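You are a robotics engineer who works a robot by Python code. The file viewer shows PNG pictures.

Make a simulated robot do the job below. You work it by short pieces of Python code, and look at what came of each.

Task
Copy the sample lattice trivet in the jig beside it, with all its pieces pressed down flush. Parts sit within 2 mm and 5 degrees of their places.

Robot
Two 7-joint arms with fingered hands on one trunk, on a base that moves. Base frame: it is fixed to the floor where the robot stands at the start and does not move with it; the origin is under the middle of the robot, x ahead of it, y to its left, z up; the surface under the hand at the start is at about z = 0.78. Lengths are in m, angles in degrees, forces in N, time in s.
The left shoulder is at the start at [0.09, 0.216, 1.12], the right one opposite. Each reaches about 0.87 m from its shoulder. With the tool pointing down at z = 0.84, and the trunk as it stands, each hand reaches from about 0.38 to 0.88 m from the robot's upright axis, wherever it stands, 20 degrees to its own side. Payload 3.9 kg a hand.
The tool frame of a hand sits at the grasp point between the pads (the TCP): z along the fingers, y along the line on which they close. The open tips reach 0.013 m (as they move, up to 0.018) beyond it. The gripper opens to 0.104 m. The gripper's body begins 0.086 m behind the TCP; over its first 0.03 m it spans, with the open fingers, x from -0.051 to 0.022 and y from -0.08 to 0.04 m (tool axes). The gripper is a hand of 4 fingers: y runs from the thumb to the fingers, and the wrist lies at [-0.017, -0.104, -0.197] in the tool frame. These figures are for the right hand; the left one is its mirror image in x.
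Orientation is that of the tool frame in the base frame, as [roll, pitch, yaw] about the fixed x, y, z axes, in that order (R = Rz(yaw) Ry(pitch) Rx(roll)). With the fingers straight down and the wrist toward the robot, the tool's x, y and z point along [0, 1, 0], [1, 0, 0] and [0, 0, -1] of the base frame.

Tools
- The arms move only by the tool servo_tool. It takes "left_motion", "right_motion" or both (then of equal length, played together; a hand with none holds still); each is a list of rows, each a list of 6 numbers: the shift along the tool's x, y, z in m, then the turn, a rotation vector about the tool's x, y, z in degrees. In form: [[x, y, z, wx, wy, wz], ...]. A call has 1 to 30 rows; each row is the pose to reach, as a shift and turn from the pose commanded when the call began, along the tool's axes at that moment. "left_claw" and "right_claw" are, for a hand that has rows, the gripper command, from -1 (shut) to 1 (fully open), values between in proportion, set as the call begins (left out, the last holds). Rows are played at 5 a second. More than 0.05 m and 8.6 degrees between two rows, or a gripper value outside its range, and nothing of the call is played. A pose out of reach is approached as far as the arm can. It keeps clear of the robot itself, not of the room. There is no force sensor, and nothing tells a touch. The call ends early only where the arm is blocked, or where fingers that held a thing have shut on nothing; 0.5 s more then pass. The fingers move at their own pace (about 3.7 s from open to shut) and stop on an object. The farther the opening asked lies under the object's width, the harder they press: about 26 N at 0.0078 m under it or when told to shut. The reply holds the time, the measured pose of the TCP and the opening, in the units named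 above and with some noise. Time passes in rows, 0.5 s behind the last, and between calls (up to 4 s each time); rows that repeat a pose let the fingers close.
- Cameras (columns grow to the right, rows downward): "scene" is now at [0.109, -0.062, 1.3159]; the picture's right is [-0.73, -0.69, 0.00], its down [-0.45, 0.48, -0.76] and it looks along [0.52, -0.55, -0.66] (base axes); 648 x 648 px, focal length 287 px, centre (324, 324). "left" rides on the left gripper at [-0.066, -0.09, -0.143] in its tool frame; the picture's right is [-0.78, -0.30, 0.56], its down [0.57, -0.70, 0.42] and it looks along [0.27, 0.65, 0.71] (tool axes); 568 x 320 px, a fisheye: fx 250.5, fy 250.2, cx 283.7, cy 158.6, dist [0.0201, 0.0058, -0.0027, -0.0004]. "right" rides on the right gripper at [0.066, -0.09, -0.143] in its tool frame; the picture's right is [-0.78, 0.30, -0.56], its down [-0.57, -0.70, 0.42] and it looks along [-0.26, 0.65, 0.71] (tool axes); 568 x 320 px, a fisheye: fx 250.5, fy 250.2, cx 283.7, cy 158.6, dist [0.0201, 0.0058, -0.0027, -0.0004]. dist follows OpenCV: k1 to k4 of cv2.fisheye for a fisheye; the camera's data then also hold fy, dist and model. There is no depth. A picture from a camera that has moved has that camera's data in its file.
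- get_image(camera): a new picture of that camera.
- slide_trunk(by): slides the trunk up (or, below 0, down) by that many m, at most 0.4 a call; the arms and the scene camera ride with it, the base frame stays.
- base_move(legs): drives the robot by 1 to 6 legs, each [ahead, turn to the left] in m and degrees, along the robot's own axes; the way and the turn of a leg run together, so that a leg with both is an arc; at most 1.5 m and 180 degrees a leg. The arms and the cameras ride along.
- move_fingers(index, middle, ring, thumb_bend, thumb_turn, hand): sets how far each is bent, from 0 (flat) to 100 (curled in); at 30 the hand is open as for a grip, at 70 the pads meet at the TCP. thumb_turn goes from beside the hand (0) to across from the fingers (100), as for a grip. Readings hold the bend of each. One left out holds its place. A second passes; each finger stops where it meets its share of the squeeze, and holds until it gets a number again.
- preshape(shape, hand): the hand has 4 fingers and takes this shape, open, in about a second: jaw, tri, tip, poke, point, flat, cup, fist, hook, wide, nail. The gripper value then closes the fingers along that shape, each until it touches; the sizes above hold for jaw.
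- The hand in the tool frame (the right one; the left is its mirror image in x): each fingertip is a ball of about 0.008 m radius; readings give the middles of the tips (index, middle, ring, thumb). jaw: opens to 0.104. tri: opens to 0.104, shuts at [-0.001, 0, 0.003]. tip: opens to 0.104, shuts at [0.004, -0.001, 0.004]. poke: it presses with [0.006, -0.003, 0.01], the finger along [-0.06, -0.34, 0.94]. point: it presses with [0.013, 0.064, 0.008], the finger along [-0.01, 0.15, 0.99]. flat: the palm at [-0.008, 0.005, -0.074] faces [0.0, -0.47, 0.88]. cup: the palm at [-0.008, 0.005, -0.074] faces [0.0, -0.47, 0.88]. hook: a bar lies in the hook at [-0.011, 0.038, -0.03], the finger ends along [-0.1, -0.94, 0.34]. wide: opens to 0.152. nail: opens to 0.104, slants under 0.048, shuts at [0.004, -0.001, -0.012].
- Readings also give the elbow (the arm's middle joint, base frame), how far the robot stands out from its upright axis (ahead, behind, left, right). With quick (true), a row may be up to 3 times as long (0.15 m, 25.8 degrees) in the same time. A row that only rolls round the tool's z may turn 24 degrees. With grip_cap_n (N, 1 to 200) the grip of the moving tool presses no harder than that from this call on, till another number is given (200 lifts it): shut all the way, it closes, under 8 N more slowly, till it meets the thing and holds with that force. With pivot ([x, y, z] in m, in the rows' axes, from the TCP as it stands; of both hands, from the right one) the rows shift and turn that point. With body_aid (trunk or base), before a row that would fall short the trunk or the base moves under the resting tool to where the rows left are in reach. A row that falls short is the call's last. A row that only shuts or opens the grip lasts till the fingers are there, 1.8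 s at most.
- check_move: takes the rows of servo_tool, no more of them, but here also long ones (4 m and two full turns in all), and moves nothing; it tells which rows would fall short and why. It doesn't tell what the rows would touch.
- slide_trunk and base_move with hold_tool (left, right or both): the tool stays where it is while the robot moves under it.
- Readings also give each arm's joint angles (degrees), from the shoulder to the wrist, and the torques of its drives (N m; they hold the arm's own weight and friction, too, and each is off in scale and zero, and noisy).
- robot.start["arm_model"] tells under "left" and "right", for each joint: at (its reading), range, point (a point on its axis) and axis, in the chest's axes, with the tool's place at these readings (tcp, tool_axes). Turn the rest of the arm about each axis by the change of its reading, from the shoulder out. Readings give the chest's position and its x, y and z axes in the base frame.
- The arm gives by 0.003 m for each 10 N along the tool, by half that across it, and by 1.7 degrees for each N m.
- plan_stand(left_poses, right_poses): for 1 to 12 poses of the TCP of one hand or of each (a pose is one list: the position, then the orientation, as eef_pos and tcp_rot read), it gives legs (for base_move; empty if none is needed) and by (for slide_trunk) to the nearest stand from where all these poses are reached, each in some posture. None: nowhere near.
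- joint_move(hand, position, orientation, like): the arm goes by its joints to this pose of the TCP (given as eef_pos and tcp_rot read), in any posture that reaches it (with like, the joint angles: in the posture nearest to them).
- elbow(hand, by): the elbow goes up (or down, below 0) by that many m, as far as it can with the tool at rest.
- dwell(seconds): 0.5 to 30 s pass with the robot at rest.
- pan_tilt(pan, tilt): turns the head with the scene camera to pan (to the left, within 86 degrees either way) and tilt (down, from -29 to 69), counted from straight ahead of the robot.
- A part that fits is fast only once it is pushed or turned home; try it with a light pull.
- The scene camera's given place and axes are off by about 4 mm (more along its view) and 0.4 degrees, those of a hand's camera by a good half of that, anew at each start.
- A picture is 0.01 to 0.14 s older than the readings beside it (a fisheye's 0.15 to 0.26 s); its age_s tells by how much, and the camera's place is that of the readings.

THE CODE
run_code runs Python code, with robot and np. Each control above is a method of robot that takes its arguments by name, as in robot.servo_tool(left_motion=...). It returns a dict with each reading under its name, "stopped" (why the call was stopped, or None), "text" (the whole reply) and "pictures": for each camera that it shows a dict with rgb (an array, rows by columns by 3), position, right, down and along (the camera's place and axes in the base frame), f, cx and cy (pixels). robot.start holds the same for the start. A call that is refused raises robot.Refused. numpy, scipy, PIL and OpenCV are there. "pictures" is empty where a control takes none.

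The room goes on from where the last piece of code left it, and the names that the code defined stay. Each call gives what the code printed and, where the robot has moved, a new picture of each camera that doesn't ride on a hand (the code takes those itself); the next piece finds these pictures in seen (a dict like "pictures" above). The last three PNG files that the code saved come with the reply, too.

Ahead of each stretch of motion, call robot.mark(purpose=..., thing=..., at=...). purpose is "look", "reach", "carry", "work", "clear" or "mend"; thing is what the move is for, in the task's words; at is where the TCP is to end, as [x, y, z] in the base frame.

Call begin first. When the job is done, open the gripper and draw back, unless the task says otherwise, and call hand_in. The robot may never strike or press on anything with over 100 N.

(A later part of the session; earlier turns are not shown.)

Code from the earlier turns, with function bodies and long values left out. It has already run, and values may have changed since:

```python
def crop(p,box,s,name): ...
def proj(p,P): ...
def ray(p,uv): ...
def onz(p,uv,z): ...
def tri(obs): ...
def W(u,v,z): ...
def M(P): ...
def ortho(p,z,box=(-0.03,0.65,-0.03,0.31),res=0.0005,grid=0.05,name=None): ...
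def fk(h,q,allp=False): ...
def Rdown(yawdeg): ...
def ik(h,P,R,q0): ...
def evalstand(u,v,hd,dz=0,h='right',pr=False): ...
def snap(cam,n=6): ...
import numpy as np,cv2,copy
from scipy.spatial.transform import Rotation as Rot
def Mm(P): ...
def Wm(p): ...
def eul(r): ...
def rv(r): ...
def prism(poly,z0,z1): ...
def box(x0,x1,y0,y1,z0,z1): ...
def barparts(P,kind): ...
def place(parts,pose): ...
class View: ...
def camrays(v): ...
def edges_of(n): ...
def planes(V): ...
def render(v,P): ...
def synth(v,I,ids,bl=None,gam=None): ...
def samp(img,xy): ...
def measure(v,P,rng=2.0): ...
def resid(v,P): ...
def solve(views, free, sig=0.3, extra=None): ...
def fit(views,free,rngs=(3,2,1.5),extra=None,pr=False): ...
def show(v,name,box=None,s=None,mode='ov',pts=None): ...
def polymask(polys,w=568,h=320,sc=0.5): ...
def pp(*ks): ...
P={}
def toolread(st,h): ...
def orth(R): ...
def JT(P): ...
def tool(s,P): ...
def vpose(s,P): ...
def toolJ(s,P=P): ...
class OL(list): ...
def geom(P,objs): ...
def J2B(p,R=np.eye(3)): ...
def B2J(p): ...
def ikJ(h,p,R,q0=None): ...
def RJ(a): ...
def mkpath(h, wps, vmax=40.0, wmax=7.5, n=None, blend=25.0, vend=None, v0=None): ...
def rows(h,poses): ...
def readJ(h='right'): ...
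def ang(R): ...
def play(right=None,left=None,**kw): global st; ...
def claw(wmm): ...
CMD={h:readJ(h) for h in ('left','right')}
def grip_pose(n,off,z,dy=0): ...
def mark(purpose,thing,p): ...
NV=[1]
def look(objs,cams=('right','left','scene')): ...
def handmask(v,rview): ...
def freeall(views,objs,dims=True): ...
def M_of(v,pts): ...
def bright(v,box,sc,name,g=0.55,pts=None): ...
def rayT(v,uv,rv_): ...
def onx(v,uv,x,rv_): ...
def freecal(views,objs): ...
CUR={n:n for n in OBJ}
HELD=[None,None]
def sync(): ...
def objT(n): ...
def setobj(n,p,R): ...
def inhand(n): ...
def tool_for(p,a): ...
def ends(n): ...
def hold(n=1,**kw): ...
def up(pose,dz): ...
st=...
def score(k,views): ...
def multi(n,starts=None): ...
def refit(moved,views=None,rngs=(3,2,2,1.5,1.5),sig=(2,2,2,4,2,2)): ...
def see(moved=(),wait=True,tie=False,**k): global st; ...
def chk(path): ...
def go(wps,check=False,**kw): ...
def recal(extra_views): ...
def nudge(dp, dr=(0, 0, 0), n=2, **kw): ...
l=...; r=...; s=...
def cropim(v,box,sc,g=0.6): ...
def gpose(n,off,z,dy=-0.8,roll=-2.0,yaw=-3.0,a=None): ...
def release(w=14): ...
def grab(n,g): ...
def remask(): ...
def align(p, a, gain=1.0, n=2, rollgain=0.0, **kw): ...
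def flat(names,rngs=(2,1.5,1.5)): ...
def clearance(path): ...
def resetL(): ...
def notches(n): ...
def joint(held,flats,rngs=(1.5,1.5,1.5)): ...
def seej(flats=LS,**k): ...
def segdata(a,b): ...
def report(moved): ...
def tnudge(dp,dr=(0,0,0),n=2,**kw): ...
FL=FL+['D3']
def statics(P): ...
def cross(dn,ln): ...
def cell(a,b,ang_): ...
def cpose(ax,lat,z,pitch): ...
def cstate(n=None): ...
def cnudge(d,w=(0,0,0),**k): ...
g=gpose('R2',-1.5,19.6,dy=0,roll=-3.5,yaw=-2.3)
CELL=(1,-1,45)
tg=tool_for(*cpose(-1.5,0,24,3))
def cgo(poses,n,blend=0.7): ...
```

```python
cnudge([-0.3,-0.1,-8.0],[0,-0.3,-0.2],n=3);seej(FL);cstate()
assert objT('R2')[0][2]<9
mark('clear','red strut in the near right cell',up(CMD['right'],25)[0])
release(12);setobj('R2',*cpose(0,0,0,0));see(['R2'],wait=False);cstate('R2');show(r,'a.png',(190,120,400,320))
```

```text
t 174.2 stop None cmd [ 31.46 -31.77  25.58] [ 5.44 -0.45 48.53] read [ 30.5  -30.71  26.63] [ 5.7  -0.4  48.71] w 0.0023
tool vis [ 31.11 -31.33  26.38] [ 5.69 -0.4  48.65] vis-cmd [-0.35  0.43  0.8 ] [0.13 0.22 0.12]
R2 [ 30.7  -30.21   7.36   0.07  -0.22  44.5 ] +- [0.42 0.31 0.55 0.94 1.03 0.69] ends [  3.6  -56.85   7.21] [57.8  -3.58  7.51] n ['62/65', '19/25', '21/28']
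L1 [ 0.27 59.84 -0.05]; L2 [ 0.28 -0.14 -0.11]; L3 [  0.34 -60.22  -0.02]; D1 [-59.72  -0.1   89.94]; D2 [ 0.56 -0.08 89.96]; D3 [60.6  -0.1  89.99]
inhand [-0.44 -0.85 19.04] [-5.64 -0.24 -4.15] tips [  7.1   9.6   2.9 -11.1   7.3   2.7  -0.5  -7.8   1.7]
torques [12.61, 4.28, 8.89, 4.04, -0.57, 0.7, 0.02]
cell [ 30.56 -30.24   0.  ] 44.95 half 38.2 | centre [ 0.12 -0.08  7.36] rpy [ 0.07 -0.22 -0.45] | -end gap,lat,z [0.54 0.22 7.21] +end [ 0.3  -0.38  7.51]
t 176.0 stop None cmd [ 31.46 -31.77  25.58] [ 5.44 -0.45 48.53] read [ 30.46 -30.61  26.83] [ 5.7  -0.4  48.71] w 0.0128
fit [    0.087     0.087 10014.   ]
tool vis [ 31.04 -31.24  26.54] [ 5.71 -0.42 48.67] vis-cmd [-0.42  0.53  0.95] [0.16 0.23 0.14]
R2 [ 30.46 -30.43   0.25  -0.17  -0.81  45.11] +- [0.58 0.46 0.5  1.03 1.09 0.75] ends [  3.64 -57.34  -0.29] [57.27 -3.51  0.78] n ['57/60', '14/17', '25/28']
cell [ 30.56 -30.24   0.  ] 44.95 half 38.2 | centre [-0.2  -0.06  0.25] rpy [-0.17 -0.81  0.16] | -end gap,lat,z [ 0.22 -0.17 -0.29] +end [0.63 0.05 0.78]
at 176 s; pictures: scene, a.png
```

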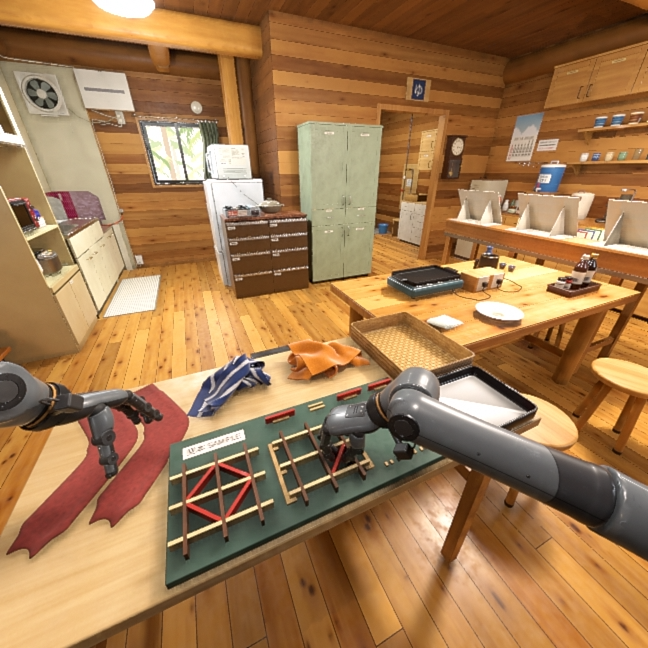

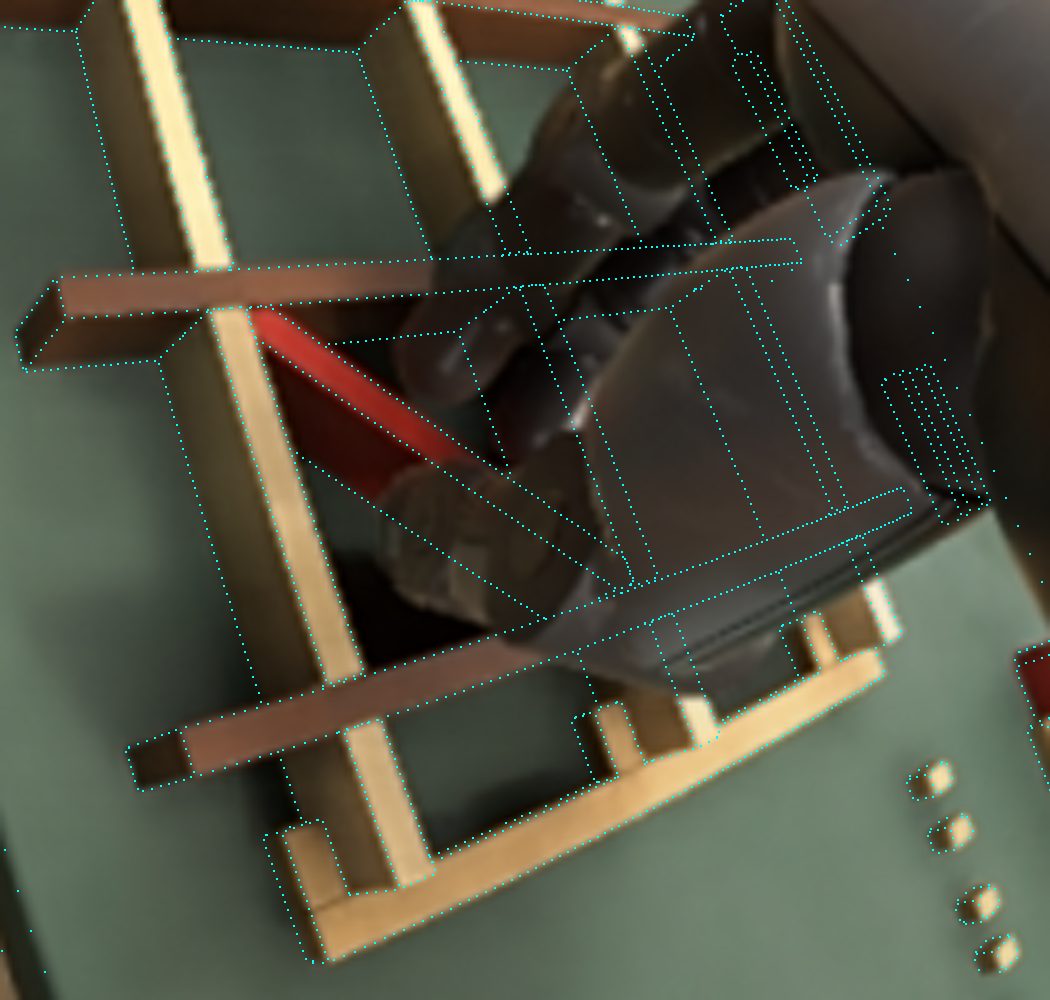

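```python
def fetch(n,label,prev,cellspec,cellname):
    global CELL,FL
    sync();g=gpose(n,-1.5,19.6,dy=0,roll=-3.5,yaw=-2.8,a=0);mark('reach',label,g[0])
    go([up(CMD['right'],24),up(g,32),up(g,18)],check=True,blend=10,right_claw=claw(15))
    setobj(prev,*cpose(0,0,0,0));see([prev]);cstate(prev);FL=FL+[prev];joint([],FL+[n])
    g=gpose(n,-1.5,19.6,dy=0,roll=-3.5,yaw=-2.8,a=0);grab(n,g);CELL=cellspec
    tg=tool_for(*cpose(-1.5,0,24,3));mark('carry','red strut to the %s cell'%cellname,tool_for(*cpose(0,0,7,0))[0]);sync()
    go([up(CMD['right'],36),up(tg,12),tg],check=True,blend=8);seej(FL);cstate()
fetch('R1','second red strut','R2',(-1,1,45),'far left');show(r,'a.png',(190,120,400,320));show(l,'b.png',(400,20,560,180))
```

```text
t 178.3 stop None cmd [-46.74 135.11  37.6 ] [ 3.5  -0.17  2.79] read [-45.92 135.31  37.33] [ 3.4  -0.3   2.81] w 0.0164
fit [   0.088    0.088 8933.   ]
tool vis [-46.93 134.35  36.43] [ 3.37 -0.38  2.87] vis-cmd [-0.19 -0.76 -1.17] [-0.11 -0.21  0.07]
R2 [ 30.91 -29.85  -0.03  -0.35   0.06  45.39] +- [0.58 0.59 0.27 1.3  0.66 0.53] ends [  4.22 -56.9    0.01] [57.6  -2.79 -0.07] n ['0/0', '70/70', '56/65']
cell [ 30.56 -30.24   0.  ] 44.95 half 38.2 | centre [ 0.53  0.03 -0.03] rpy [-0.35  0.06  0.44] | -end gap,lat,z [ 0.94 -0.26  0.01] +end [-0.11  0.32 -0.07]
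tool vis [-46.88 134.31  36.52] [ 3.35 -0.39  2.85] vis-cmd [-0.14 -0.8  -1.08] [-0.13 -0.23  0.06]
L1 [ 0.44 59.8  -0.05]; L2 [ 0.47  0.   -0.06]; L3 [  0.4  -60.27  -0.02]; D1 [-59.69  -0.2   89.9 ]; D2 [ 0.48 -0.25 89.77]; D3 [60.63 -0.19 89.88]; R2 [ 30.99 -29.61  45.32]; R1 [-45.03 135.02  -0.25]
t 179.7 stop None cmd [-46.53 135.02  19.6 ] [ 3.5  -0.17  2.79] read [-46.35 134.8   18.93] [ 3.4  -0.3   2.91] w 0.0164
t 181.2 stop None cmd [-46.53 135.02  19.6 ] [ 3.5  -0.17  2.79] read [-46.76 134.73  19.33] [ 3.4  -0.3   2.91] w 0.0029
fit [   0.086    0.086 8706.   ]
tool vis [-46.27 135.15  20.38] [ 3.36 -0.38  2.89] vis-cmd [0.26 0.13 0.78] [-0.12 -0.22  0.09]
R1 [-44.87 134.42   1.45  -1.16  -0.74  -1.54] +- [0.21 0.61 0.75 0.8  0.85 0.83] ends [-82.85 135.44   0.96] [ -6.88 133.39   1.93] n ['74/84', '28/32', '17/33']
inhand [-1.24 -1.91 18.86] [-4.54 -0.61 -4.4 ] tips [  8.    7.9   3.5 -11.    7.1   3.2   0.2  -9.    1.8]
t 183.7 stop None cmd [-30.9   28.97  43.  ] [ 4.81  3.25 49.12] read [-30.74  28.12  41.53] [ 5.2   3.3  49.01] w 0.0022
tool vis [-31.21  29.07  40.86] [ 5.08  3.46 49.07] vis-cmd [-0.31  0.1  -2.13] [ 0.02  0.34 -0.07]
R1 [-31.71  29.57  21.14  -0.97   3.78  45.9 ] +- [0.39 0.28 0.45 0.69 0.85 0.77] ends [-58.1    2.34  23.65] [-5.32 56.79 18.64] n ['80/91', '42/44', '24/34']
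L1 [ 0.6  59.8  -0.08]; L2 [ 0.49 -0.08 -0.06]; L3 [  0.52 -60.25  -0.03]; D1 [-59.58  -0.21  89.97]; D2 [ 0.76 -0.06 89.9 ]; D3 [60.82 -0.32 89.89]; R2 [ 31.06 -29.88  45.52]
inhand [-1.24 -1.04 19.67] [-5.85  0.04 -3.18] tips [  8.    7.9   3.5 -11.    7.1   3.2   0.2  -9.    1.8]
torques [14.93, 2.5, 8.83, 4.44, -0.53, 0.65, 0.02]
cell [-29.36  29.89   0.  ] 44.71 half 38.27 | centre [-1.9   1.42 21.14] rpy [-0.97  3.78  1.19] | -end gap,lat,z [-1.31  0.64 23.63] +end [ 2.48  2.21 18.65]
at 184 s; pictures: scene, a.png, b.png
```

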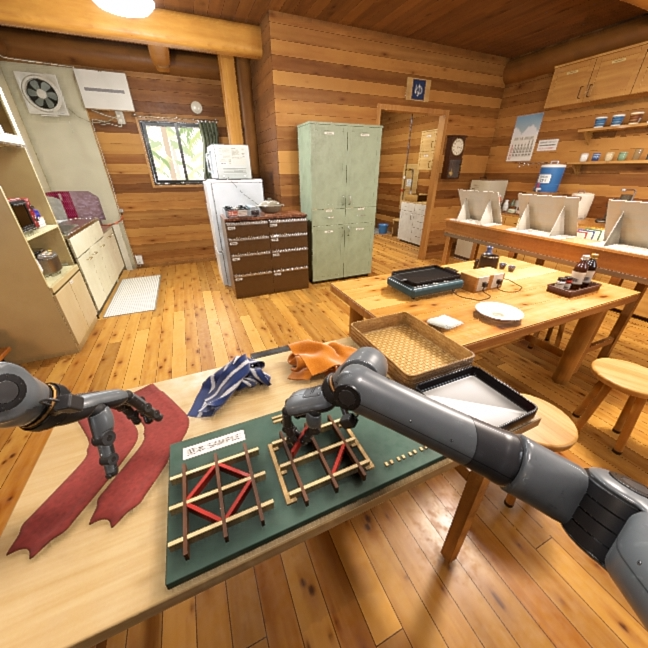

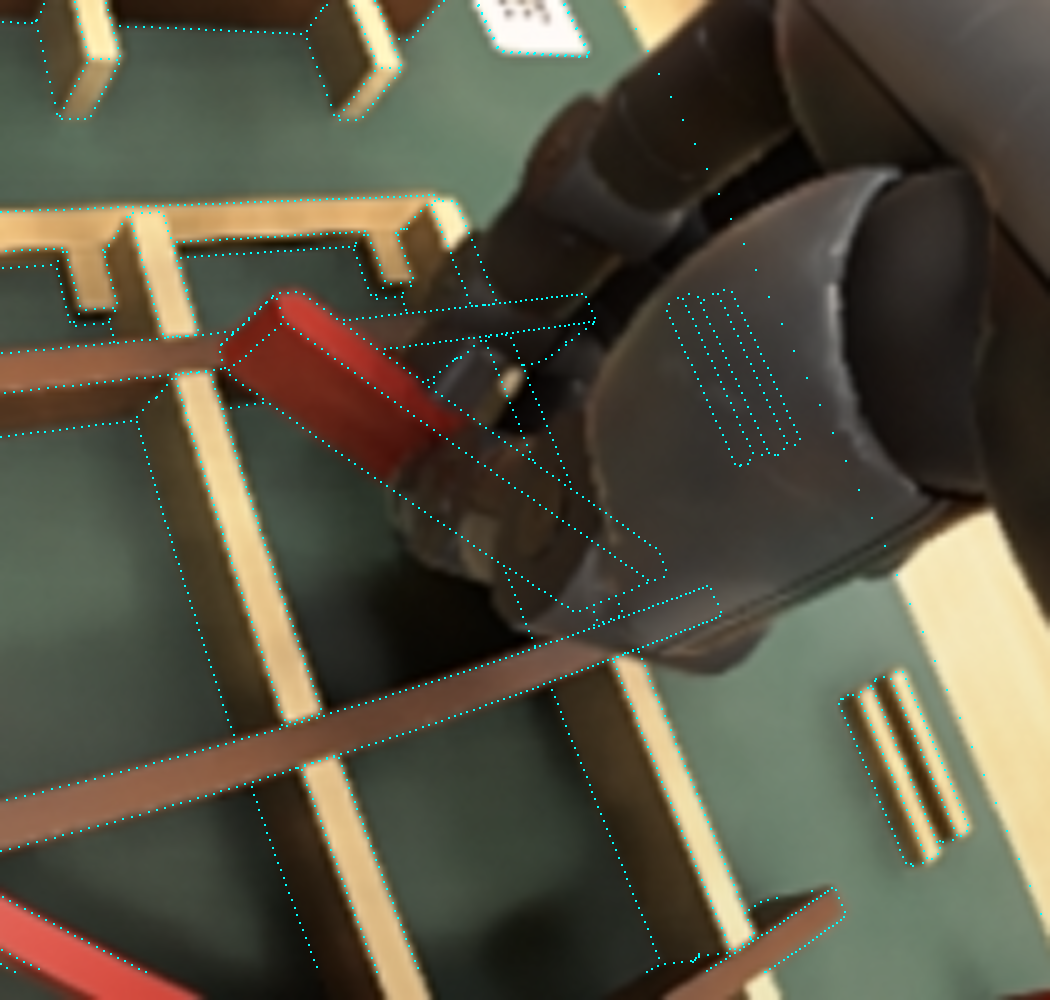

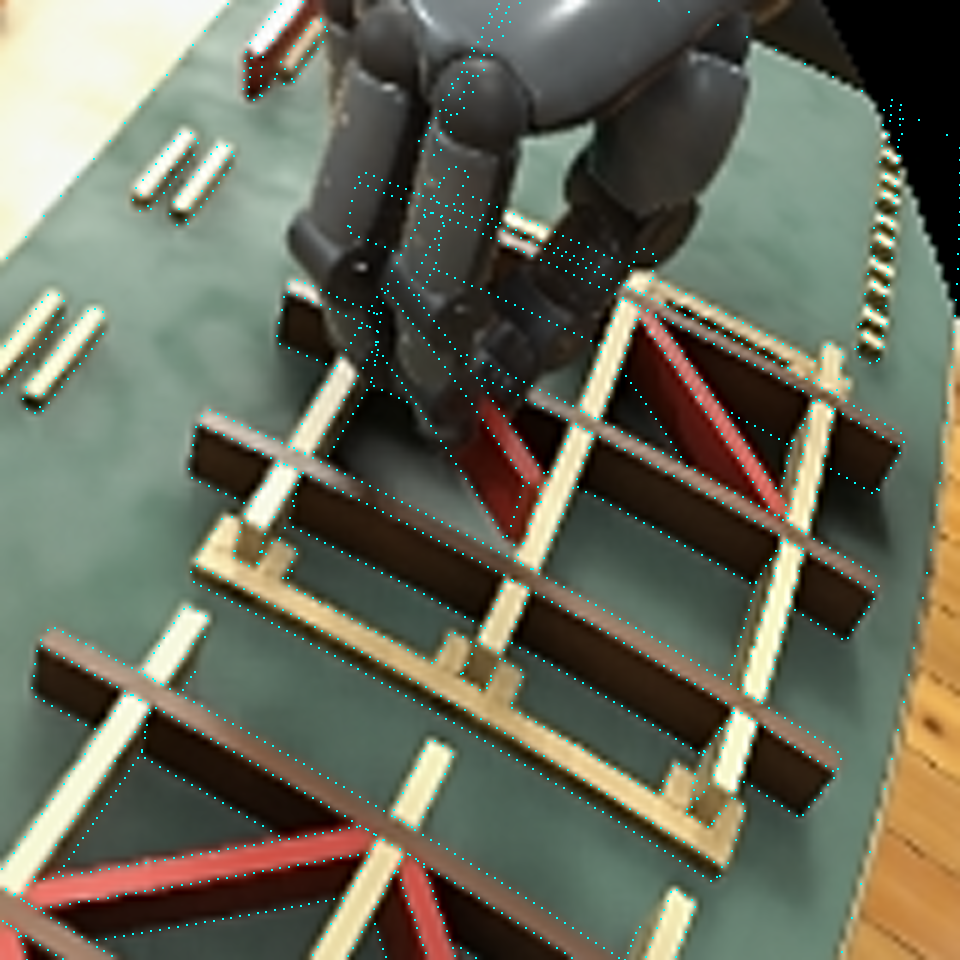

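```python
cgo([(-2.0,0.2,20.9,3.4),(-1.7,0.1,18.0,3.2),(0.2,0.1,17.7,3.2)],n=6);seej(FL);cstate()
```

```text
t 185.8 stop None cmd [-28.71  29.21  37.4 ] [ 6.02  2.83 47.87] read [-28.77  30.37  37.93] [ 5.9   2.9  47.91] w 0.0022
tool vis [-28.14  29.57  38.58] [ 5.88  2.78 47.87] vis-cmd [0.56 0.36 1.18] [-0.05 -0.14 -0.  ]
R1 [-28.44  30.48  19.29   0.21   2.15  44.62] +- [0.36 0.27 0.44 0.71 0.83 0.74] ends [-55.47   3.81  20.72] [-1.41 57.16 17.87] n ['82/92', '35/41', '21/33']
L1 [ 0.53 60.08 -0.23]; L2 [ 0.48 -0.04 -0.05]; L3 [  0.54 -60.07  -0.06]; D1 [-59.58  -0.04  89.95]; D2 [ 0.87  0.18 89.99]; D3 [60.82 -0.29 89.9 ]; R2 [ 30.95 -29.93  45.55]
inhand [-1.41 -1.14 19.23] [-5.5  -0.95 -3.16] tips [  8.    7.9   3.5 -11.    7.1   3.2   0.2  -9.    1.8]
torques [14.14, 3.45, 8.84, 4.14, -0.72, 0.57, 0.0]
cell [-29.35  30.04   0.  ] 44.81 half 38.37 | centre [ 0.96 -0.33 19.29] rpy [ 0.21  2.15 -0.19] | -end gap,lat,z [ 1.57 -0.2  20.71] +end [-0.34 -0.45 17.88]
at 186 s; pictures: scene
```

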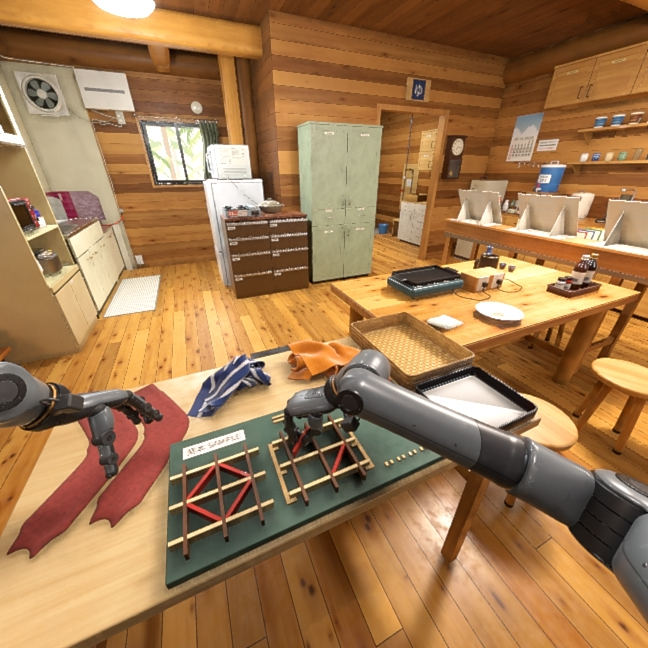

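```python
cnudge([-0.9,0.25,-1.4],[0,0.4,0],n=3);seej(FL);cstate()
```

```text
t 187.4 stop None cmd [-29.43  28.85  36.01] [ 6.04  3.23 47.88] read [-28.48  28.43  37.13] [ 5.8   3.2  48.01] w 0.0022
tool vis [-29.15  28.86  36.32] [ 5.72  3.23 47.86] vis-cmd [0.28 0.01 0.31] [-0.22 -0.24  0.01]
R1 [-29.27  29.43  16.98   0.43   2.33  43.77] +- [0.35 0.27 0.43 0.7  0.82 0.71] ends [-56.69   3.17  18.53] [-1.85 55.7  15.43] n ['83/92', '34/43', '27/34']
L1 [ 0.48 59.91 -0.11]; L2 [ 0.53 -0.05 -0.06]; L3 [  0.48 -60.07  -0.07]; D1 [-59.58  -0.13  89.94]; D2 [ 0.87  0.07 89.99]; D3 [60.81 -0.3  89.9 ]; R2 [ 30.76 -30.16  45.58]
inhand [-1.43 -1.45 19.24] [-5.05 -1.29 -3.98] tips [  8.    7.9   3.5 -11.    7.1   3.2   0.2  -9.    1.8]
torques [14.19, 2.97, 9.03, 4.36, -0.61, 0.62, 0.02]
cell [-29.35  29.96   0.  ] 44.73 half 38.31 | centre [-0.31 -0.43 16.98] rpy [ 0.43  2.33 -0.96] | -end gap,lat,z [ 0.25  0.2  18.52] +end [ 0.88 -1.07 15.44]
at 188 s; pictures: scene
```

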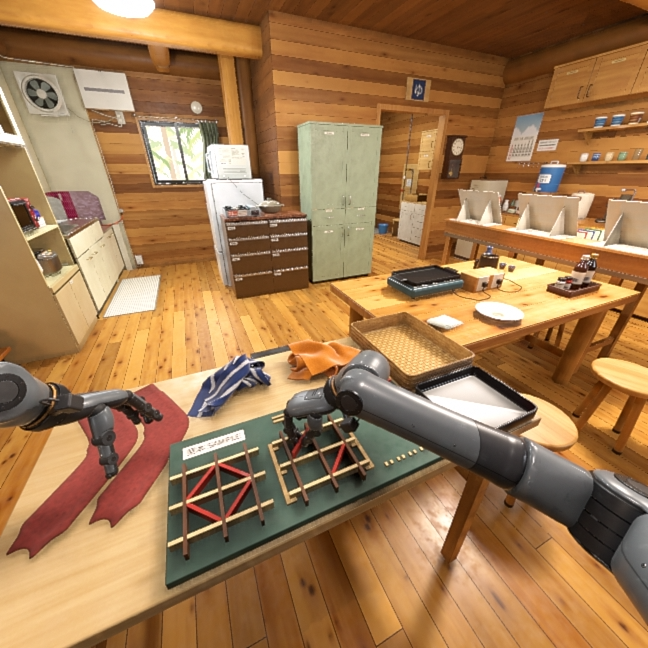

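```python
def crel(steps,n,blend=0.5):
    Rc=eul([0,0,cell(*CELL)[1]]);p,R=CMD['right'];piv=p+R@HELD[1][0];w=[]
    for d,a in steps:
        Rd=rv(Rc@np.array(a,float));w.append((piv+Rd@(p-piv)+Rc@np.array(d,float),Rd@R))
    play(w) if n is None else go(w,n=n,blend=blend)
crel([([0.6,0.3,0],[0,0,0.6]),([0.7,0.3,-0.3],[0,-0.2,0.7]),([0.7,0.3,-1.2],[0,-1.0,0.7]),([0.7,0.3,-2.6],[0,-2.0,0.7])],None);seej(FL);cstate()
```

```text
t 189.0 stop None cmd [-29.61  29.08  33.38] [ 5.92  1.23 48.57] read [-29.48  29.74  33.73] [ 6.    1.1  48.71] w 0.0022
tool vis [-29.1   29.24  34.36] [ 5.86  1.15 48.71] vis-cmd [0.51 0.16 0.97] [ 0.02 -0.09  0.14]
R1 [-28.82  30.34  15.1    1.18   0.53  44.35] +- [0.35 0.26 0.46 0.73 0.85 0.72] ends [-55.99   3.78  15.45] [-1.65 56.9  14.75] n ['76/86', '33/39', '25/30']
L1 [ 0.54 60.06 -0.22]; L2 [ 0.46 -0.05 -0.02]; L3 [  0.49 -60.02  -0.06]; D1 [-59.57  -0.03  89.96]; D2 [ 0.88  0.2  89.99]; D3 [60.81 -0.31 89.91]; R2 [ 30.64 -30.22  45.5 ]
inhand [-1.39 -1.45 19.19] [-4.58 -1.06 -4.27] tips [  8.    7.9   3.5 -11.    7.1   3.2   0.2  -9.    1.8]
torques [14.32, 2.75, 9.02, 4.01, -0.71, 0.67, -0.03]
cell [-29.34  30.02   0.  ] 44.82 half 38.37 | centre [ 0.6  -0.14 15.1 ] rpy [ 1.18  0.53 -0.47] | -end gap,lat,z [ 1.19  0.17 15.45] +end [ 0.   -0.45 14.75]
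at 190 s; pictures: scene
```

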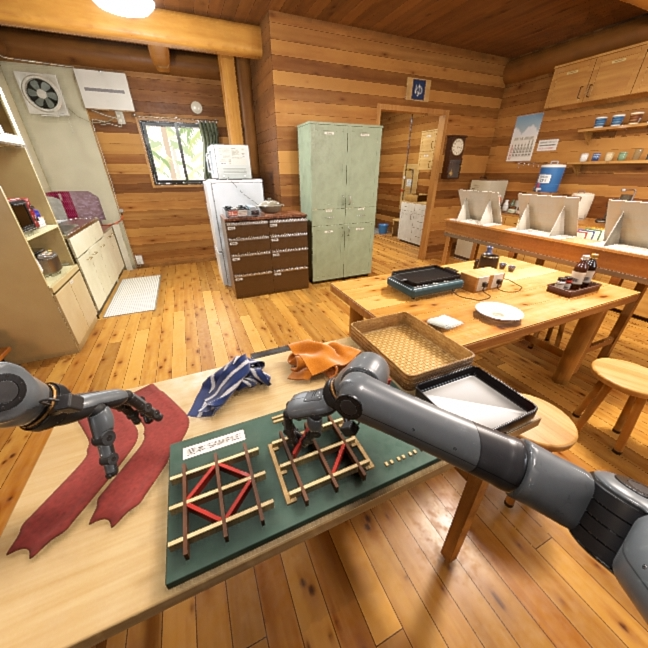

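```python
def finish(name):
    n=HELD[0];c,a,h=cell(*CELL);Rc=eul([0,0,a]);p_,R_=objT(n);e=Rc.T@(p_-c);w=Rot.from_matrix(Rc.T@R_).as_euler('xyz',degrees=True)
    cnudge([-e[0]*.7,-e[1]*.5,6.3-e[2]],[-w[0]*.6,-w[1]*.7,0],n=3);seej(FL);cstate()
    assert objT(n)[0][2]<9
    mark('clear','red strut in the %s cell'%name,up(CMD['right'],25)[0])
    release(12);setobj(n,*cpose(0,0,0,0));see([n],wait=False);cstate(n)
    assert abs(objT(n)[0][2])<1 and (r.m['NM']==CUR[n]).sum()>0.7*r.nall[CUR[n]]
finish('far left')
fetch('R3','third red strut','R1',(-1,-1,-45),'near left');show(r,'a.png',(190,120,400,320));show(l,'b.png',(400,20,560,180));print(st['right_joint angles'])
```

```text
t 190.5 stop None cmd [-30.21  28.92  24.59] [ 5.19  0.91 48.56] read [-29.8   30.48  24.23] [ 5.4   1.   48.61] w 0.0022
tool vis [-29.54  29.22  25.18] [ 5.37  1.01 48.69] vis-cmd [0.67 0.3  0.59] [0.05 0.2  0.13]
R1 [-29.22  30.25   5.75   0.2    0.47  44.59] +- [0.49 0.29 0.56 0.86 1.13 0.84] ends [-56.28   3.57   6.06] [-2.16 56.93  5.44] n ['61/64', '22/22', '18/21']
L1 [ 0.62 60.06 -0.21]; L2 [ 0.51 -0.09 -0.01]; L3 [  0.5  -60.02  -0.08]; D1 [-59.58  -0.04  89.93]; D2 [ 0.74  0.15 89.91]; D3 [60.82 -0.29 89.91]; R2 [ 30.6  -30.3   45.48]
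inhand [-1.33 -1.37 19.36] [-5.08 -0.92 -4.03] tips [  8.    7.9   3.5 -11.    7.1   3.2   0.2  -9.    1.8]
torques [14.15, 3.31, 8.82, 4.48, -0.58, 0.71, 0.01]
cell [-29.37  29.99   0.  ] 44.87 half 38.38 | centre [0.29 0.07 5.75] rpy [ 0.2   0.47 -0.28] | -end gap,lat,z [0.89 0.26 6.06] +end [ 0.31 -0.11  5.44]
t 192.3 stop None cmd [-30.21  28.92  24.59] [ 5.19  0.91 48.56] read [-29.76  30.39  24.23] [ 5.4   1.   48.61] w 0.0137
fit [    0.089     0.089 10321.   ]
tool vis [-29.43  29.19  25.29] [ 5.36  1.02 48.68] vis-cmd [0.78 0.27 0.71] [0.04 0.2  0.12]
R1 [-29.95  29.74  -0.21  -0.3    0.14  44.87] +- [0.68 0.5  0.58 1.04 1.25 0.89] ends [-56.88   2.94  -0.11] [-3.02 56.55 -0.3 ] n ['55/58', '15/17', '21/22']
cell [-29.37  29.99   0.  ] 44.87 half 38.38 | centre [-0.58  0.23 -0.21] rpy [-0.3   0.14 -0.01] | -end gap,lat,z [ 0.02  0.23 -0.11] +end [ 1.18  0.22 -0.3 ]
t 194.6 stop None cmd [143.58 135.23  37.6 ] [ 3.5  -0.17  2.79] read [143.07 136.61  38.33] [ 3.5  -0.4   2.81] w 0.0169
fit [   0.09    0.09 9459.  ]
tool vis [142.87 135.55  37.84] [ 3.59 -0.51  2.83] vis-cmd [-0.71  0.32  0.24] [ 0.11 -0.33  0.04]
R1 [-29.53  30.02  -0.22  -0.11   0.37  44.51] +- [0.28 0.27 0.21 0.62 0.52 0.29] ends [-56.63   3.38   0.03] [-2.43 56.66 -0.47] n ['52/53', '79/80', '62/62']
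cell [-29.37  29.99   0.  ] 44.87 half 38.38 | centre [-0.09  0.13 -0.22] rpy [-0.11  0.37 -0.36] | -end gap,lat,z [0.51 0.37 0.03] +end [ 0.69 -0.11 -0.47]
tool vis [142.69 135.67  37.86] [ 3.35 -0.56  2.8 ] vis-cmd [-0.89  0.44  0.26] [-0.13 -0.39  0.  ]
L1 [ 0.29 60.21 -0.09]; L2 [ 0.36 -0.06 -0.03]; L3 [  0.35 -60.09  -0.05]; D1 [-59.68   0.02  89.89]; D2 [ 0.41  0.07 89.9 ]; D3 [60.53 -0.21 90.03]; R2 [ 30.61 -29.95  45.18]; R1 [-29.64  30.16  44.56]; R3 [144.73 135.15   0.03]
t 196.2 stop None cmd [143.23 135.15  19.6 ] [ 3.5  -0.17  2.79] read [142.99 136.03  19.43] [3.6  0.   2.81] w 0.0169
t 197.7 stop None cmd [143.23 135.15  19.6 ] [ 3.5  -0.17  2.79] read [143.3  136.06  19.93] [3.7  0.   2.81] w 0.0029
fit [   0.084    0.084 9342.   ]
tool vis [143.24 134.93  19.87] [ 3.54 -0.1   2.79] vis-cmd [ 0.01 -0.22  0.27] [ 0.04  0.08 -0.01]
R3 [145.06 135.23   0.49  -0.37  -0.65  -0.26] +- [0.25 0.67 0.82 0.77 0.93 0.93] ends [107.06 135.4    0.06] [183.06 135.05   0.92] n ['71/80', '20/25', '18/18']
inhand [-1.8  -0.99 19.36] [-3.91 -0.74 -3.01] tips [  7.3   7.8   3.5 -11.    7.3   2.9  -0.2  -9.3   1.7]
t 200.1 stop None cmd [-31.46 -28.9   43.46] [  4.11   3.53 -41.97] read [-32.98 -28.56  43.63] [  4.3    3.9  -42.09] w 0.0024
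tool vis [-32.91 -29.29  43.68] [  4.18   3.66 -41.94] vis-cmd [-1.45 -0.39  0.22] [0.14 0.05 0.03]
R3 [-31.71 -29.2   23.22  -1.37   3.06 -45.04] +- [0.42 0.48 0.75 0.72 0.83 0.85] ends [-58.53  -2.35  25.24] [ -4.9  -56.05  21.19] n ['91/91', '35/42', '0/0']
L1 [ 0.38 60.24 -0.14]; L2 [ 0.43 -0.02 -0.04]; L3 [  0.35 -60.2   -0.18]; D1 [-59.68   0.02  89.92]; D2 [ 0.42  0.06 89.89]; D3 [60.65 -0.24 90.04]; R2 [ 30.61 -29.95  45.18]; R1 [-29.6   30.2   44.59]
inhand [-2.13 -0.62 20.38] [-5.35 -0.82 -3.05] tips [  7.3   7.8   3.5 -11.    7.3   2.9  -0.2  -9.3   1.7]
torques [11.52, -0.24, 6.8, 5.54, -1.23, 0.06, -0.03]
cell [-29.69 -30.09   0.  ] -45.11 half 38.25 | centre [-2.06 -0.81 23.22] rpy [-1.37  3.06  0.07] | -end gap,lat,z [-1.53 -0.85 25.23] +end [ 2.59 -0.76 21.2 ]
[45.2, 22.3, -63.1, 114.6, 9.1, -108.3, 93.5]
at 201 s; pictures: scene, a.png, b.png
```

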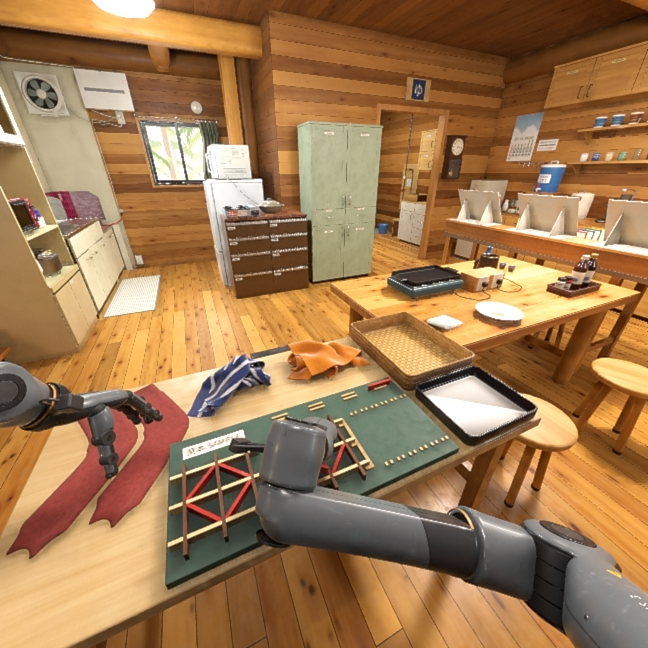

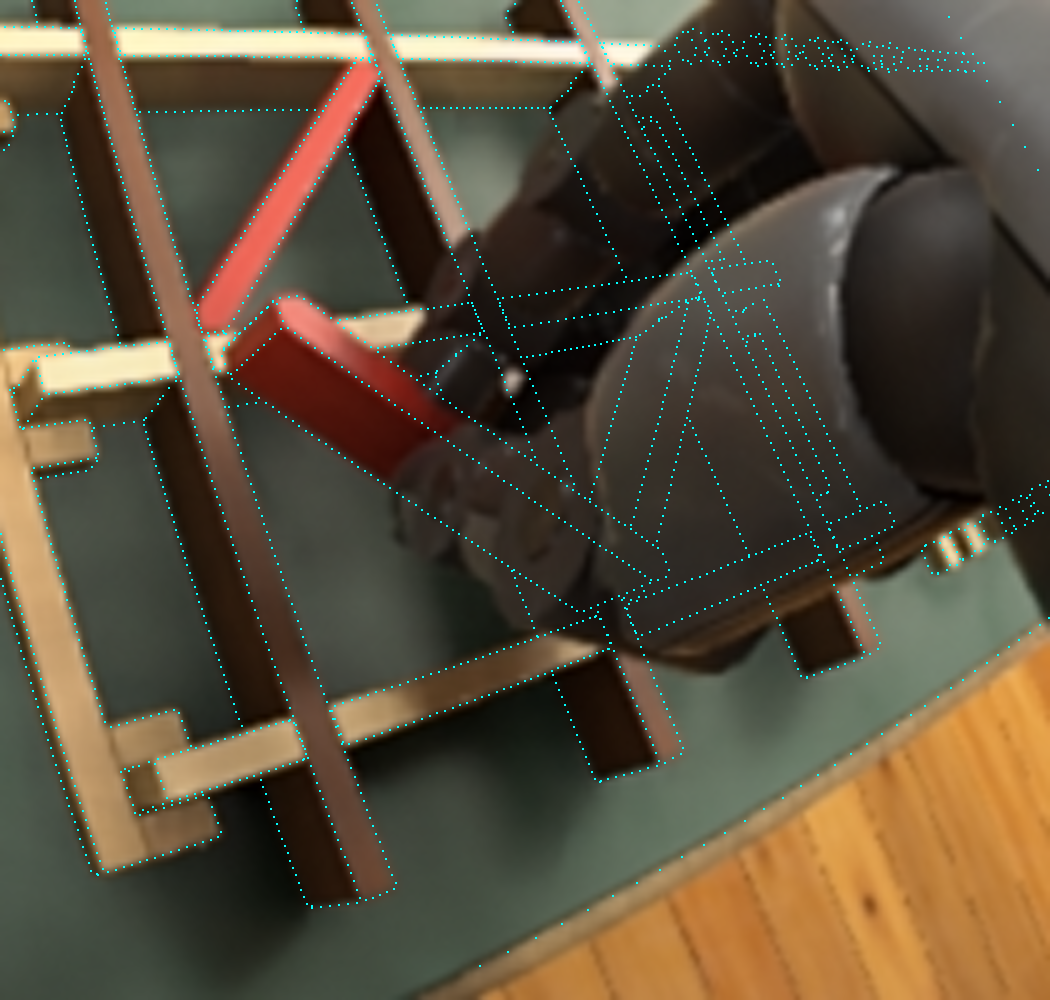

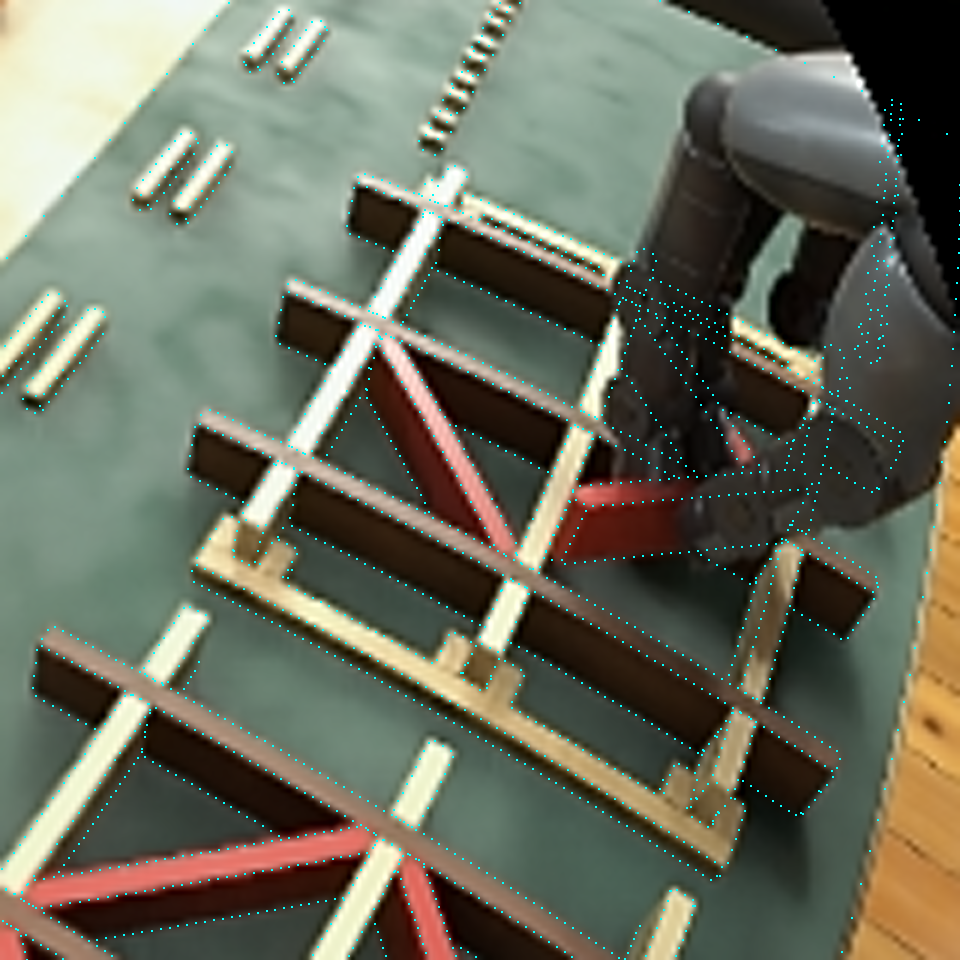

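```python
ZH=[19.3]
def joint(held,flats,rngs=(1.5,1.5,1.5)):
    for n in flats:
        q=P[CUR[n]];k='%s_%d'%(n,NV[0]);P[k]=np.array([q[0],q[1],0,0,0,q[5]]);r.objs[r.objs.index(CUR[n])]=k;CUR[n]=k
    ex=(lambda P:np.array([(inhand(HELD[0])[0][2]-ZH[0])/0.3])) if HELD[0] else None
    for g_ in rngs:
        f={'v_'+v.name:(np.zeros(6),[.8,.8,1.,.15,.15,.15]) for v in (r,l,s)}
        for n in held: f[CUR[n]]=(P[CUR[n]].copy(),(2,2,2,4,2,2))
        for n in flats: f[CUR[n]]=(P[CUR[n]].copy(),(1,1,0,0,0,1))
        fit([r,l,s],f,rngs=(g_,),extra=ex)
    report(list(held)+list(flats))
joint(['R3'],FL);cstate()
cgo([(-2.0,0,21,3.3),(-1.9,0,17.6,3.4),(0.1,0,17.4,3.4)],n=6);seej(FL);cstate()
```

```text
tool vis [-32.91 -29.29  43.68] [  4.18   3.66 -41.94] vis-cmd [-1.45 -0.39  0.22] [0.14 0.05 0.03]
R3 [-32.12 -29.7   24.2   -1.08   2.41 -45.57] +- [0.3  0.3  0.28 0.68 0.65 0.72] ends [-58.7   -2.59  25.8 ] [ -5.55 -56.81  22.6 ] n ['90/90', '35/41', '0/0']
L1 [ 0.37 60.24 -0.15]; L2 [ 0.42 -0.02 -0.04]; L3 [  0.35 -60.19  -0.17]; D1 [-59.69   0.02  89.93]; D2 [ 0.42  0.07 89.89]; D3 [60.65 -0.22 90.03]; R2 [ 30.61 -29.95  45.18]; R1 [-29.57  30.23  44.59]
inhand [-2.1  -1.2  19.35] [-5.02 -1.5  -3.53] tips [  7.3   7.8   3.5 -11.    7.3   2.9  -0.2  -9.3   1.7]
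cell [-29.69 -30.09   0.  ] -45.1 half 38.25 | centre [-1.99 -1.45 24.2 ] rpy [-1.08  2.41 -0.47] | -end gap,lat,z [-1.48 -1.15 25.79] +end [ 2.5  -1.76 22.61]
t 202.1 stop None cmd [-30.43 -30.25  36.88] [  5.32   4.58 -41.44] read [-28.35 -31.25  36.33] [  5.2    4.5  -41.69] w 0.0024
tool vis [-29.96 -30.76  37.46] [  4.95   4.39 -41.88] vis-cmd [ 0.47 -0.51  0.58] [-0.4   0.11 -0.41]
R3 [-29.21 -30.78  17.99  -0.43   3.18 -45.52] +- [0.29 0.3  0.28 0.66 0.69 0.75] ends [-55.8   -3.71  20.1 ] [ -2.63 -57.85  15.89] n ['90/90', '34/38', '0/0']
L1 [ 0.31 60.25 -0.12]; L2 [0.4  0.04 0.03]; L3 [  0.36 -60.13  -0.15]; D1 [-59.68  -0.04  89.93]; D2 [ 0.54  0.06 90.  ]; D3 [60.57 -0.2  90.  ]; R2 [ 30.7  -30.04  45.22]; R1 [-29.7   30.16  44.64]
inhand [-2.05 -1.19 19.34] [-5.09 -1.51 -3.52] tips [  7.3   7.8   3.5 -11.    7.3   2.9  -0.2  -9.3   1.7]
torques [11.44, -1.06, 6.61, 5.7, -1.25, 0.06, -0.01]
cell [-29.57 -30.06   0.  ] -44.96 half 38.31 | centre [ 0.76 -0.26 17.99] rpy [-0.43  3.18 -0.56] | -end gap,lat,z [ 1.35  0.11 20.09] +end [-0.17 -0.62 15.9 ]
at 203 s; pictures: scene
```

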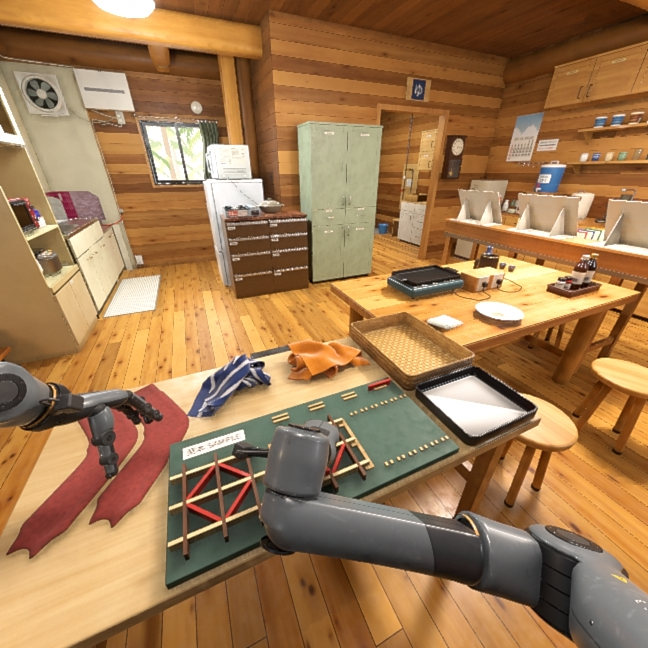

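```python
cnudge([-0.15,0.1,-3.4],[0,-3.0,0.2],n=4);seej(FL);cstate()
```

```text
t 203.7 stop None cmd [-31.18 -29.36  33.43] [  5.13   1.59 -41.25] read [-28.57 -28.95  33.63] [  5.2    1.8  -41.29] w 0.0024
tool vis [-31.   -29.18  33.61] [  4.98   1.64 -41.34] vis-cmd [0.18 0.18 0.18] [-0.08  0.14 -0.08]
R3 [-29.55 -29.86  14.2   -0.22   0.33 -45.11] +- [0.3  0.3  0.28 0.7  0.73 0.79] ends [-56.36  -2.94  14.42] [ -2.73 -56.78  13.98] n ['82/82', '38/40', '0/0']
L1 [ 0.31 60.2  -0.13]; L2 [ 0.39 -0.01 -0.03]; L3 [  0.37 -60.08  -0.02]; D1 [-59.7    0.03  89.95]; D2 [ 0.46  0.   90.02]; D3 [60.6  -0.18 90.06]; R2 [ 30.71 -30.05  45.26]; R1 [-29.84  29.97  44.66]
inhand [-2.09 -1.23 19.32] [-5.09 -1.63 -3.64] tips [  7.3   7.8   3.5 -11.    7.3   2.9  -0.2  -9.3   1.7]
torques [10.97, -0.23, 6.9, 5.63, -1.28, 0.05, 0.03]
cell [-29.61 -30.03   0.  ] -44.96 half 38.29 | centre [-0.07  0.17 14.2 ] rpy [-0.22  0.33 -0.15] | -end gap,lat,z [ 0.43  0.27 14.42] +end [ 0.58  0.07 13.99]
at 204 s; pictures: scene
```

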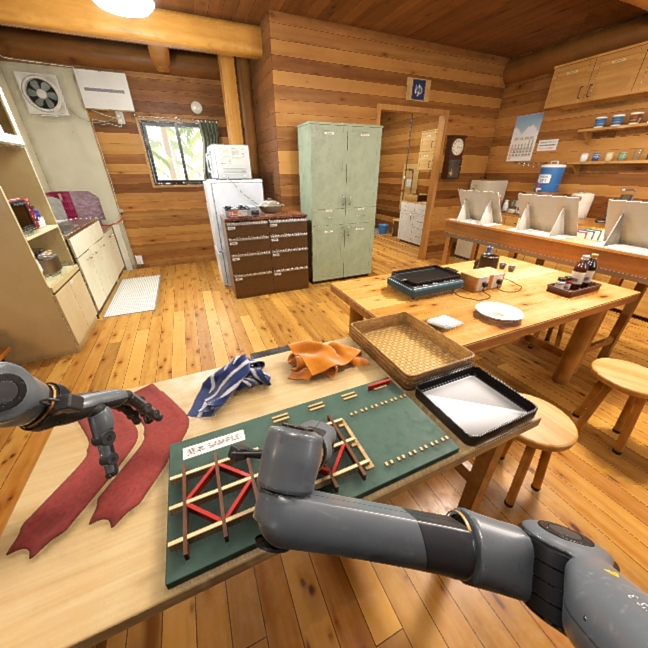

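```python
finish('near left')
fetch('R4','last red strut','R3',(1,1,-45),'far right');show(r,'a.png',(190,120,400,320));show(l,'b.png',(400,20,560,180))
```

```text
t 205.1 stop None cmd [-31.29 -29.43  25.52] [  5.25   1.35 -41.25] read [-30.02 -29.13  26.03] [  5.3    1.3  -41.39] w 0.0024
tool vis [-31.19 -29.75  26.07] [  5.13   1.14 -41.34] vis-cmd [ 0.11 -0.32  0.55] [-0.23 -0.07 -0.09]
R3 [-29.35 -30.73   6.67   0.08  -0.83 -45.75] +- [0.39 0.38 0.28 0.84 1.02 0.96] ends [-55.86  -3.52   6.12] [ -2.83 -57.95   7.23] n ['58/62', '26/26', '0/0']
L1 [ 0.12 60.09 -0.07]; L2 [ 0.3  -0.06 -0.04]; L3 [  0.39 -60.31  -0.01]; D1 [-59.89  -0.16  90.08]; D2 [ 0.47 -0.09 90.15]; D3 [60.47 -0.2  90.07]; R2 [ 30.63 -29.97  45.42]; R1 [-29.64  30.16  44.72]
inhand [-2.42 -1.26 19.32] [-4.95 -2.36 -4.22] tips [  7.3   7.8   3.5 -11.    7.3   2.9  -0.2  -9.3   1.7]
torques [11.41, -0.55, 6.74, 5.6, -1.28, -0.03, 0.02]
cell [-29.64 -30.16   0.  ] -44.9 half 38.47 | centre [ 0.61 -0.2   6.67] rpy [ 0.08 -0.83 -0.86] | -end gap,lat,z [1.31 0.36 6.12] +end [ 0.09 -0.76  7.22]
t 206.9 stop None cmd [-31.29 -29.43  25.52] [  5.25   1.35 -41.25] read [-29.88 -29.19  26.03] [  5.3    1.3  -41.39] w 0.0117
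fit [   0.092    0.092 9869.   ]
tool vis [-31.14 -29.79  26.19] [  5.13   1.15 -41.35] vis-cmd [ 0.15 -0.36  0.66] [-0.22 -0.06 -0.1 ]
R3 [-31.49 -30.03   0.43  -2.27   0.2  -44.91] +- [0.98 0.85 1.25 1.83 1.49 1.21] ends [-58.4   -3.2    0.56] [ -4.58 -56.86   0.3 ] n ['47/60', '18/22', '0/0']
cell [-29.64 -30.16   0.  ] -44.9 half 38.47 | centre [-1.41 -1.22  0.43] rpy [-2.27  0.2  -0.02] | -end gap,lat,z [-0.71 -1.2   0.56] +end [ 2.1  -1.23  0.3 ]
t 209.8 stop None cmd [237.13 135.26  37.6 ] [ 3.5  -0.17  2.79] read [238.38 135.6   37.33] [ 3.5  -0.1   2.61] w 0.0158
fit [   0.084    0.083 9180.   ]
tool vis [237.12 135.28  37.72] [ 3.31 -0.18  2.65] vis-cmd [-0.01  0.03  0.12] [-0.18 -0.02 -0.14]
R3 [-29.43 -30.4   -0.39  -0.2   -0.24 -44.99] +- [0.77 0.4  0.79 1.01 0.96 0.64] ends [-56.3   -3.54  -0.55] [ -2.55 -57.27  -0.23] n ['0/0', '75/76', '66/66']
cell [-29.64 -30.16   0.  ] -44.9 half 38.47 | centre [ 0.31 -0.02 -0.39] rpy [-0.2  -0.24 -0.09] | -end gap,lat,z [ 1.01  0.04 -0.55] +end [ 0.38 -0.08 -0.23]
tool vis [237.17 135.31  37.59] [ 3.26 -0.12  2.66] vis-cmd [ 0.04  0.05 -0.01] [-0.24  0.04 -0.14]
L1 [ 0.04 60.06 -0.02]; L2 [ 0.22  0.02 -0.04]; L3 [  0.31 -60.27   0.11]; D1 [-59.95  -0.21  90.1 ]; D2 [ 0.39 -0.13 90.16]; D3 [60.37 -0.19 90.08]; R2 [ 30.78 -29.79  45.21]; R1 [-29.69  30.13  44.46]; R3 [-29.46 -30.62 -44.83]; R4 [239.72 135.1   -0.12]
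t 211.3 stop None cmd [238.22 135.1   19.6 ] [ 3.5  -0.17  2.79] read [239.74 136.5   18.83] [ 3.8  -0.2   2.91] w 0.0158
t 212.8 stop None cmd [238.22 135.1   19.6 ] [ 3.5  -0.17  2.79] read [238.88 136.46  19.13] [ 3.9  -0.3   2.71] w 0.0049
fit [   0.081    0.081 9037.   ]
tool vis [238.   136.2   19.08] [ 3.7  -0.28  2.86] vis-cmd [-0.22  1.1  -0.52] [ 0.21 -0.1   0.06]
R4 [239.54 135.37   1.32  -2.38   0.58   1.77] +- [0.27 0.72 0.9  0.82 0.89 0.93] ends [201.56 134.2    1.7 ] [277.52 136.54   0.93] n ['74/82', '13/17', '12/14']
inhand [-1.41 -2.05 17.67] [-6.08  0.79 -1.14] tips [  7.1   7.3   3.1 -11.2   8.9   4.2  -0.2  -9.9   1.3]
t 215.3 stop None cmd [28.79 31.72 41.83] [  6.12   2.09 -43.91] read [31.6  30.92 43.73] [  6.1    2.3  -43.99] w 0.0037
tool vis [30.37 29.58 42.94] [  6.02   2.23 -43.96] vis-cmd [ 1.57 -2.14  1.11] [ 0.02  0.17 -0.04]
R4 [ 32.05  29.62  23.65  -6.2    2.74 -45.75] +- [0.34 0.34 0.28 0.82 0.82 0.95] ends [ 5.57 56.81 25.47] [58.53  2.43 21.83] n ['88/88', '22/33', '0/0']
L1 [ 0.11 60.09 -0.06]; L2 [ 0.16  0.   -0.05]; L3 [  0.41 -60.32   0.07]; D1 [-59.92  -0.15  90.06]; D2 [ 0.4  -0.11 90.07]; D3 [60.35 -0.3  90.13]; R2 [ 31.03 -29.73  45.53]; R1 [-29.54  30.25  44.84]; R3 [-29.76 -30.45 -44.98]
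inhand [-1.93 -0.82 19.25] [-12.15   0.33  -1.84] tips [  7.3   7.7   3.5 -10.5   7.4   3.7  -0.5  -8.1   1.3]
torques [13.28, 1.24, 7.59, 5.28, -1.28, 0.08, -0.02]
cell [30.34 30.02  0.  ] -45.06 half 38.24 | centre [ 1.49  0.93 23.65] rpy [-6.2   2.74 -0.7 ] | -end gap,lat,z [ 2.    1.39 25.46] +end [-0.98  0.47 21.84]
at 216 s; pictures: scene, a.png, b.png
```

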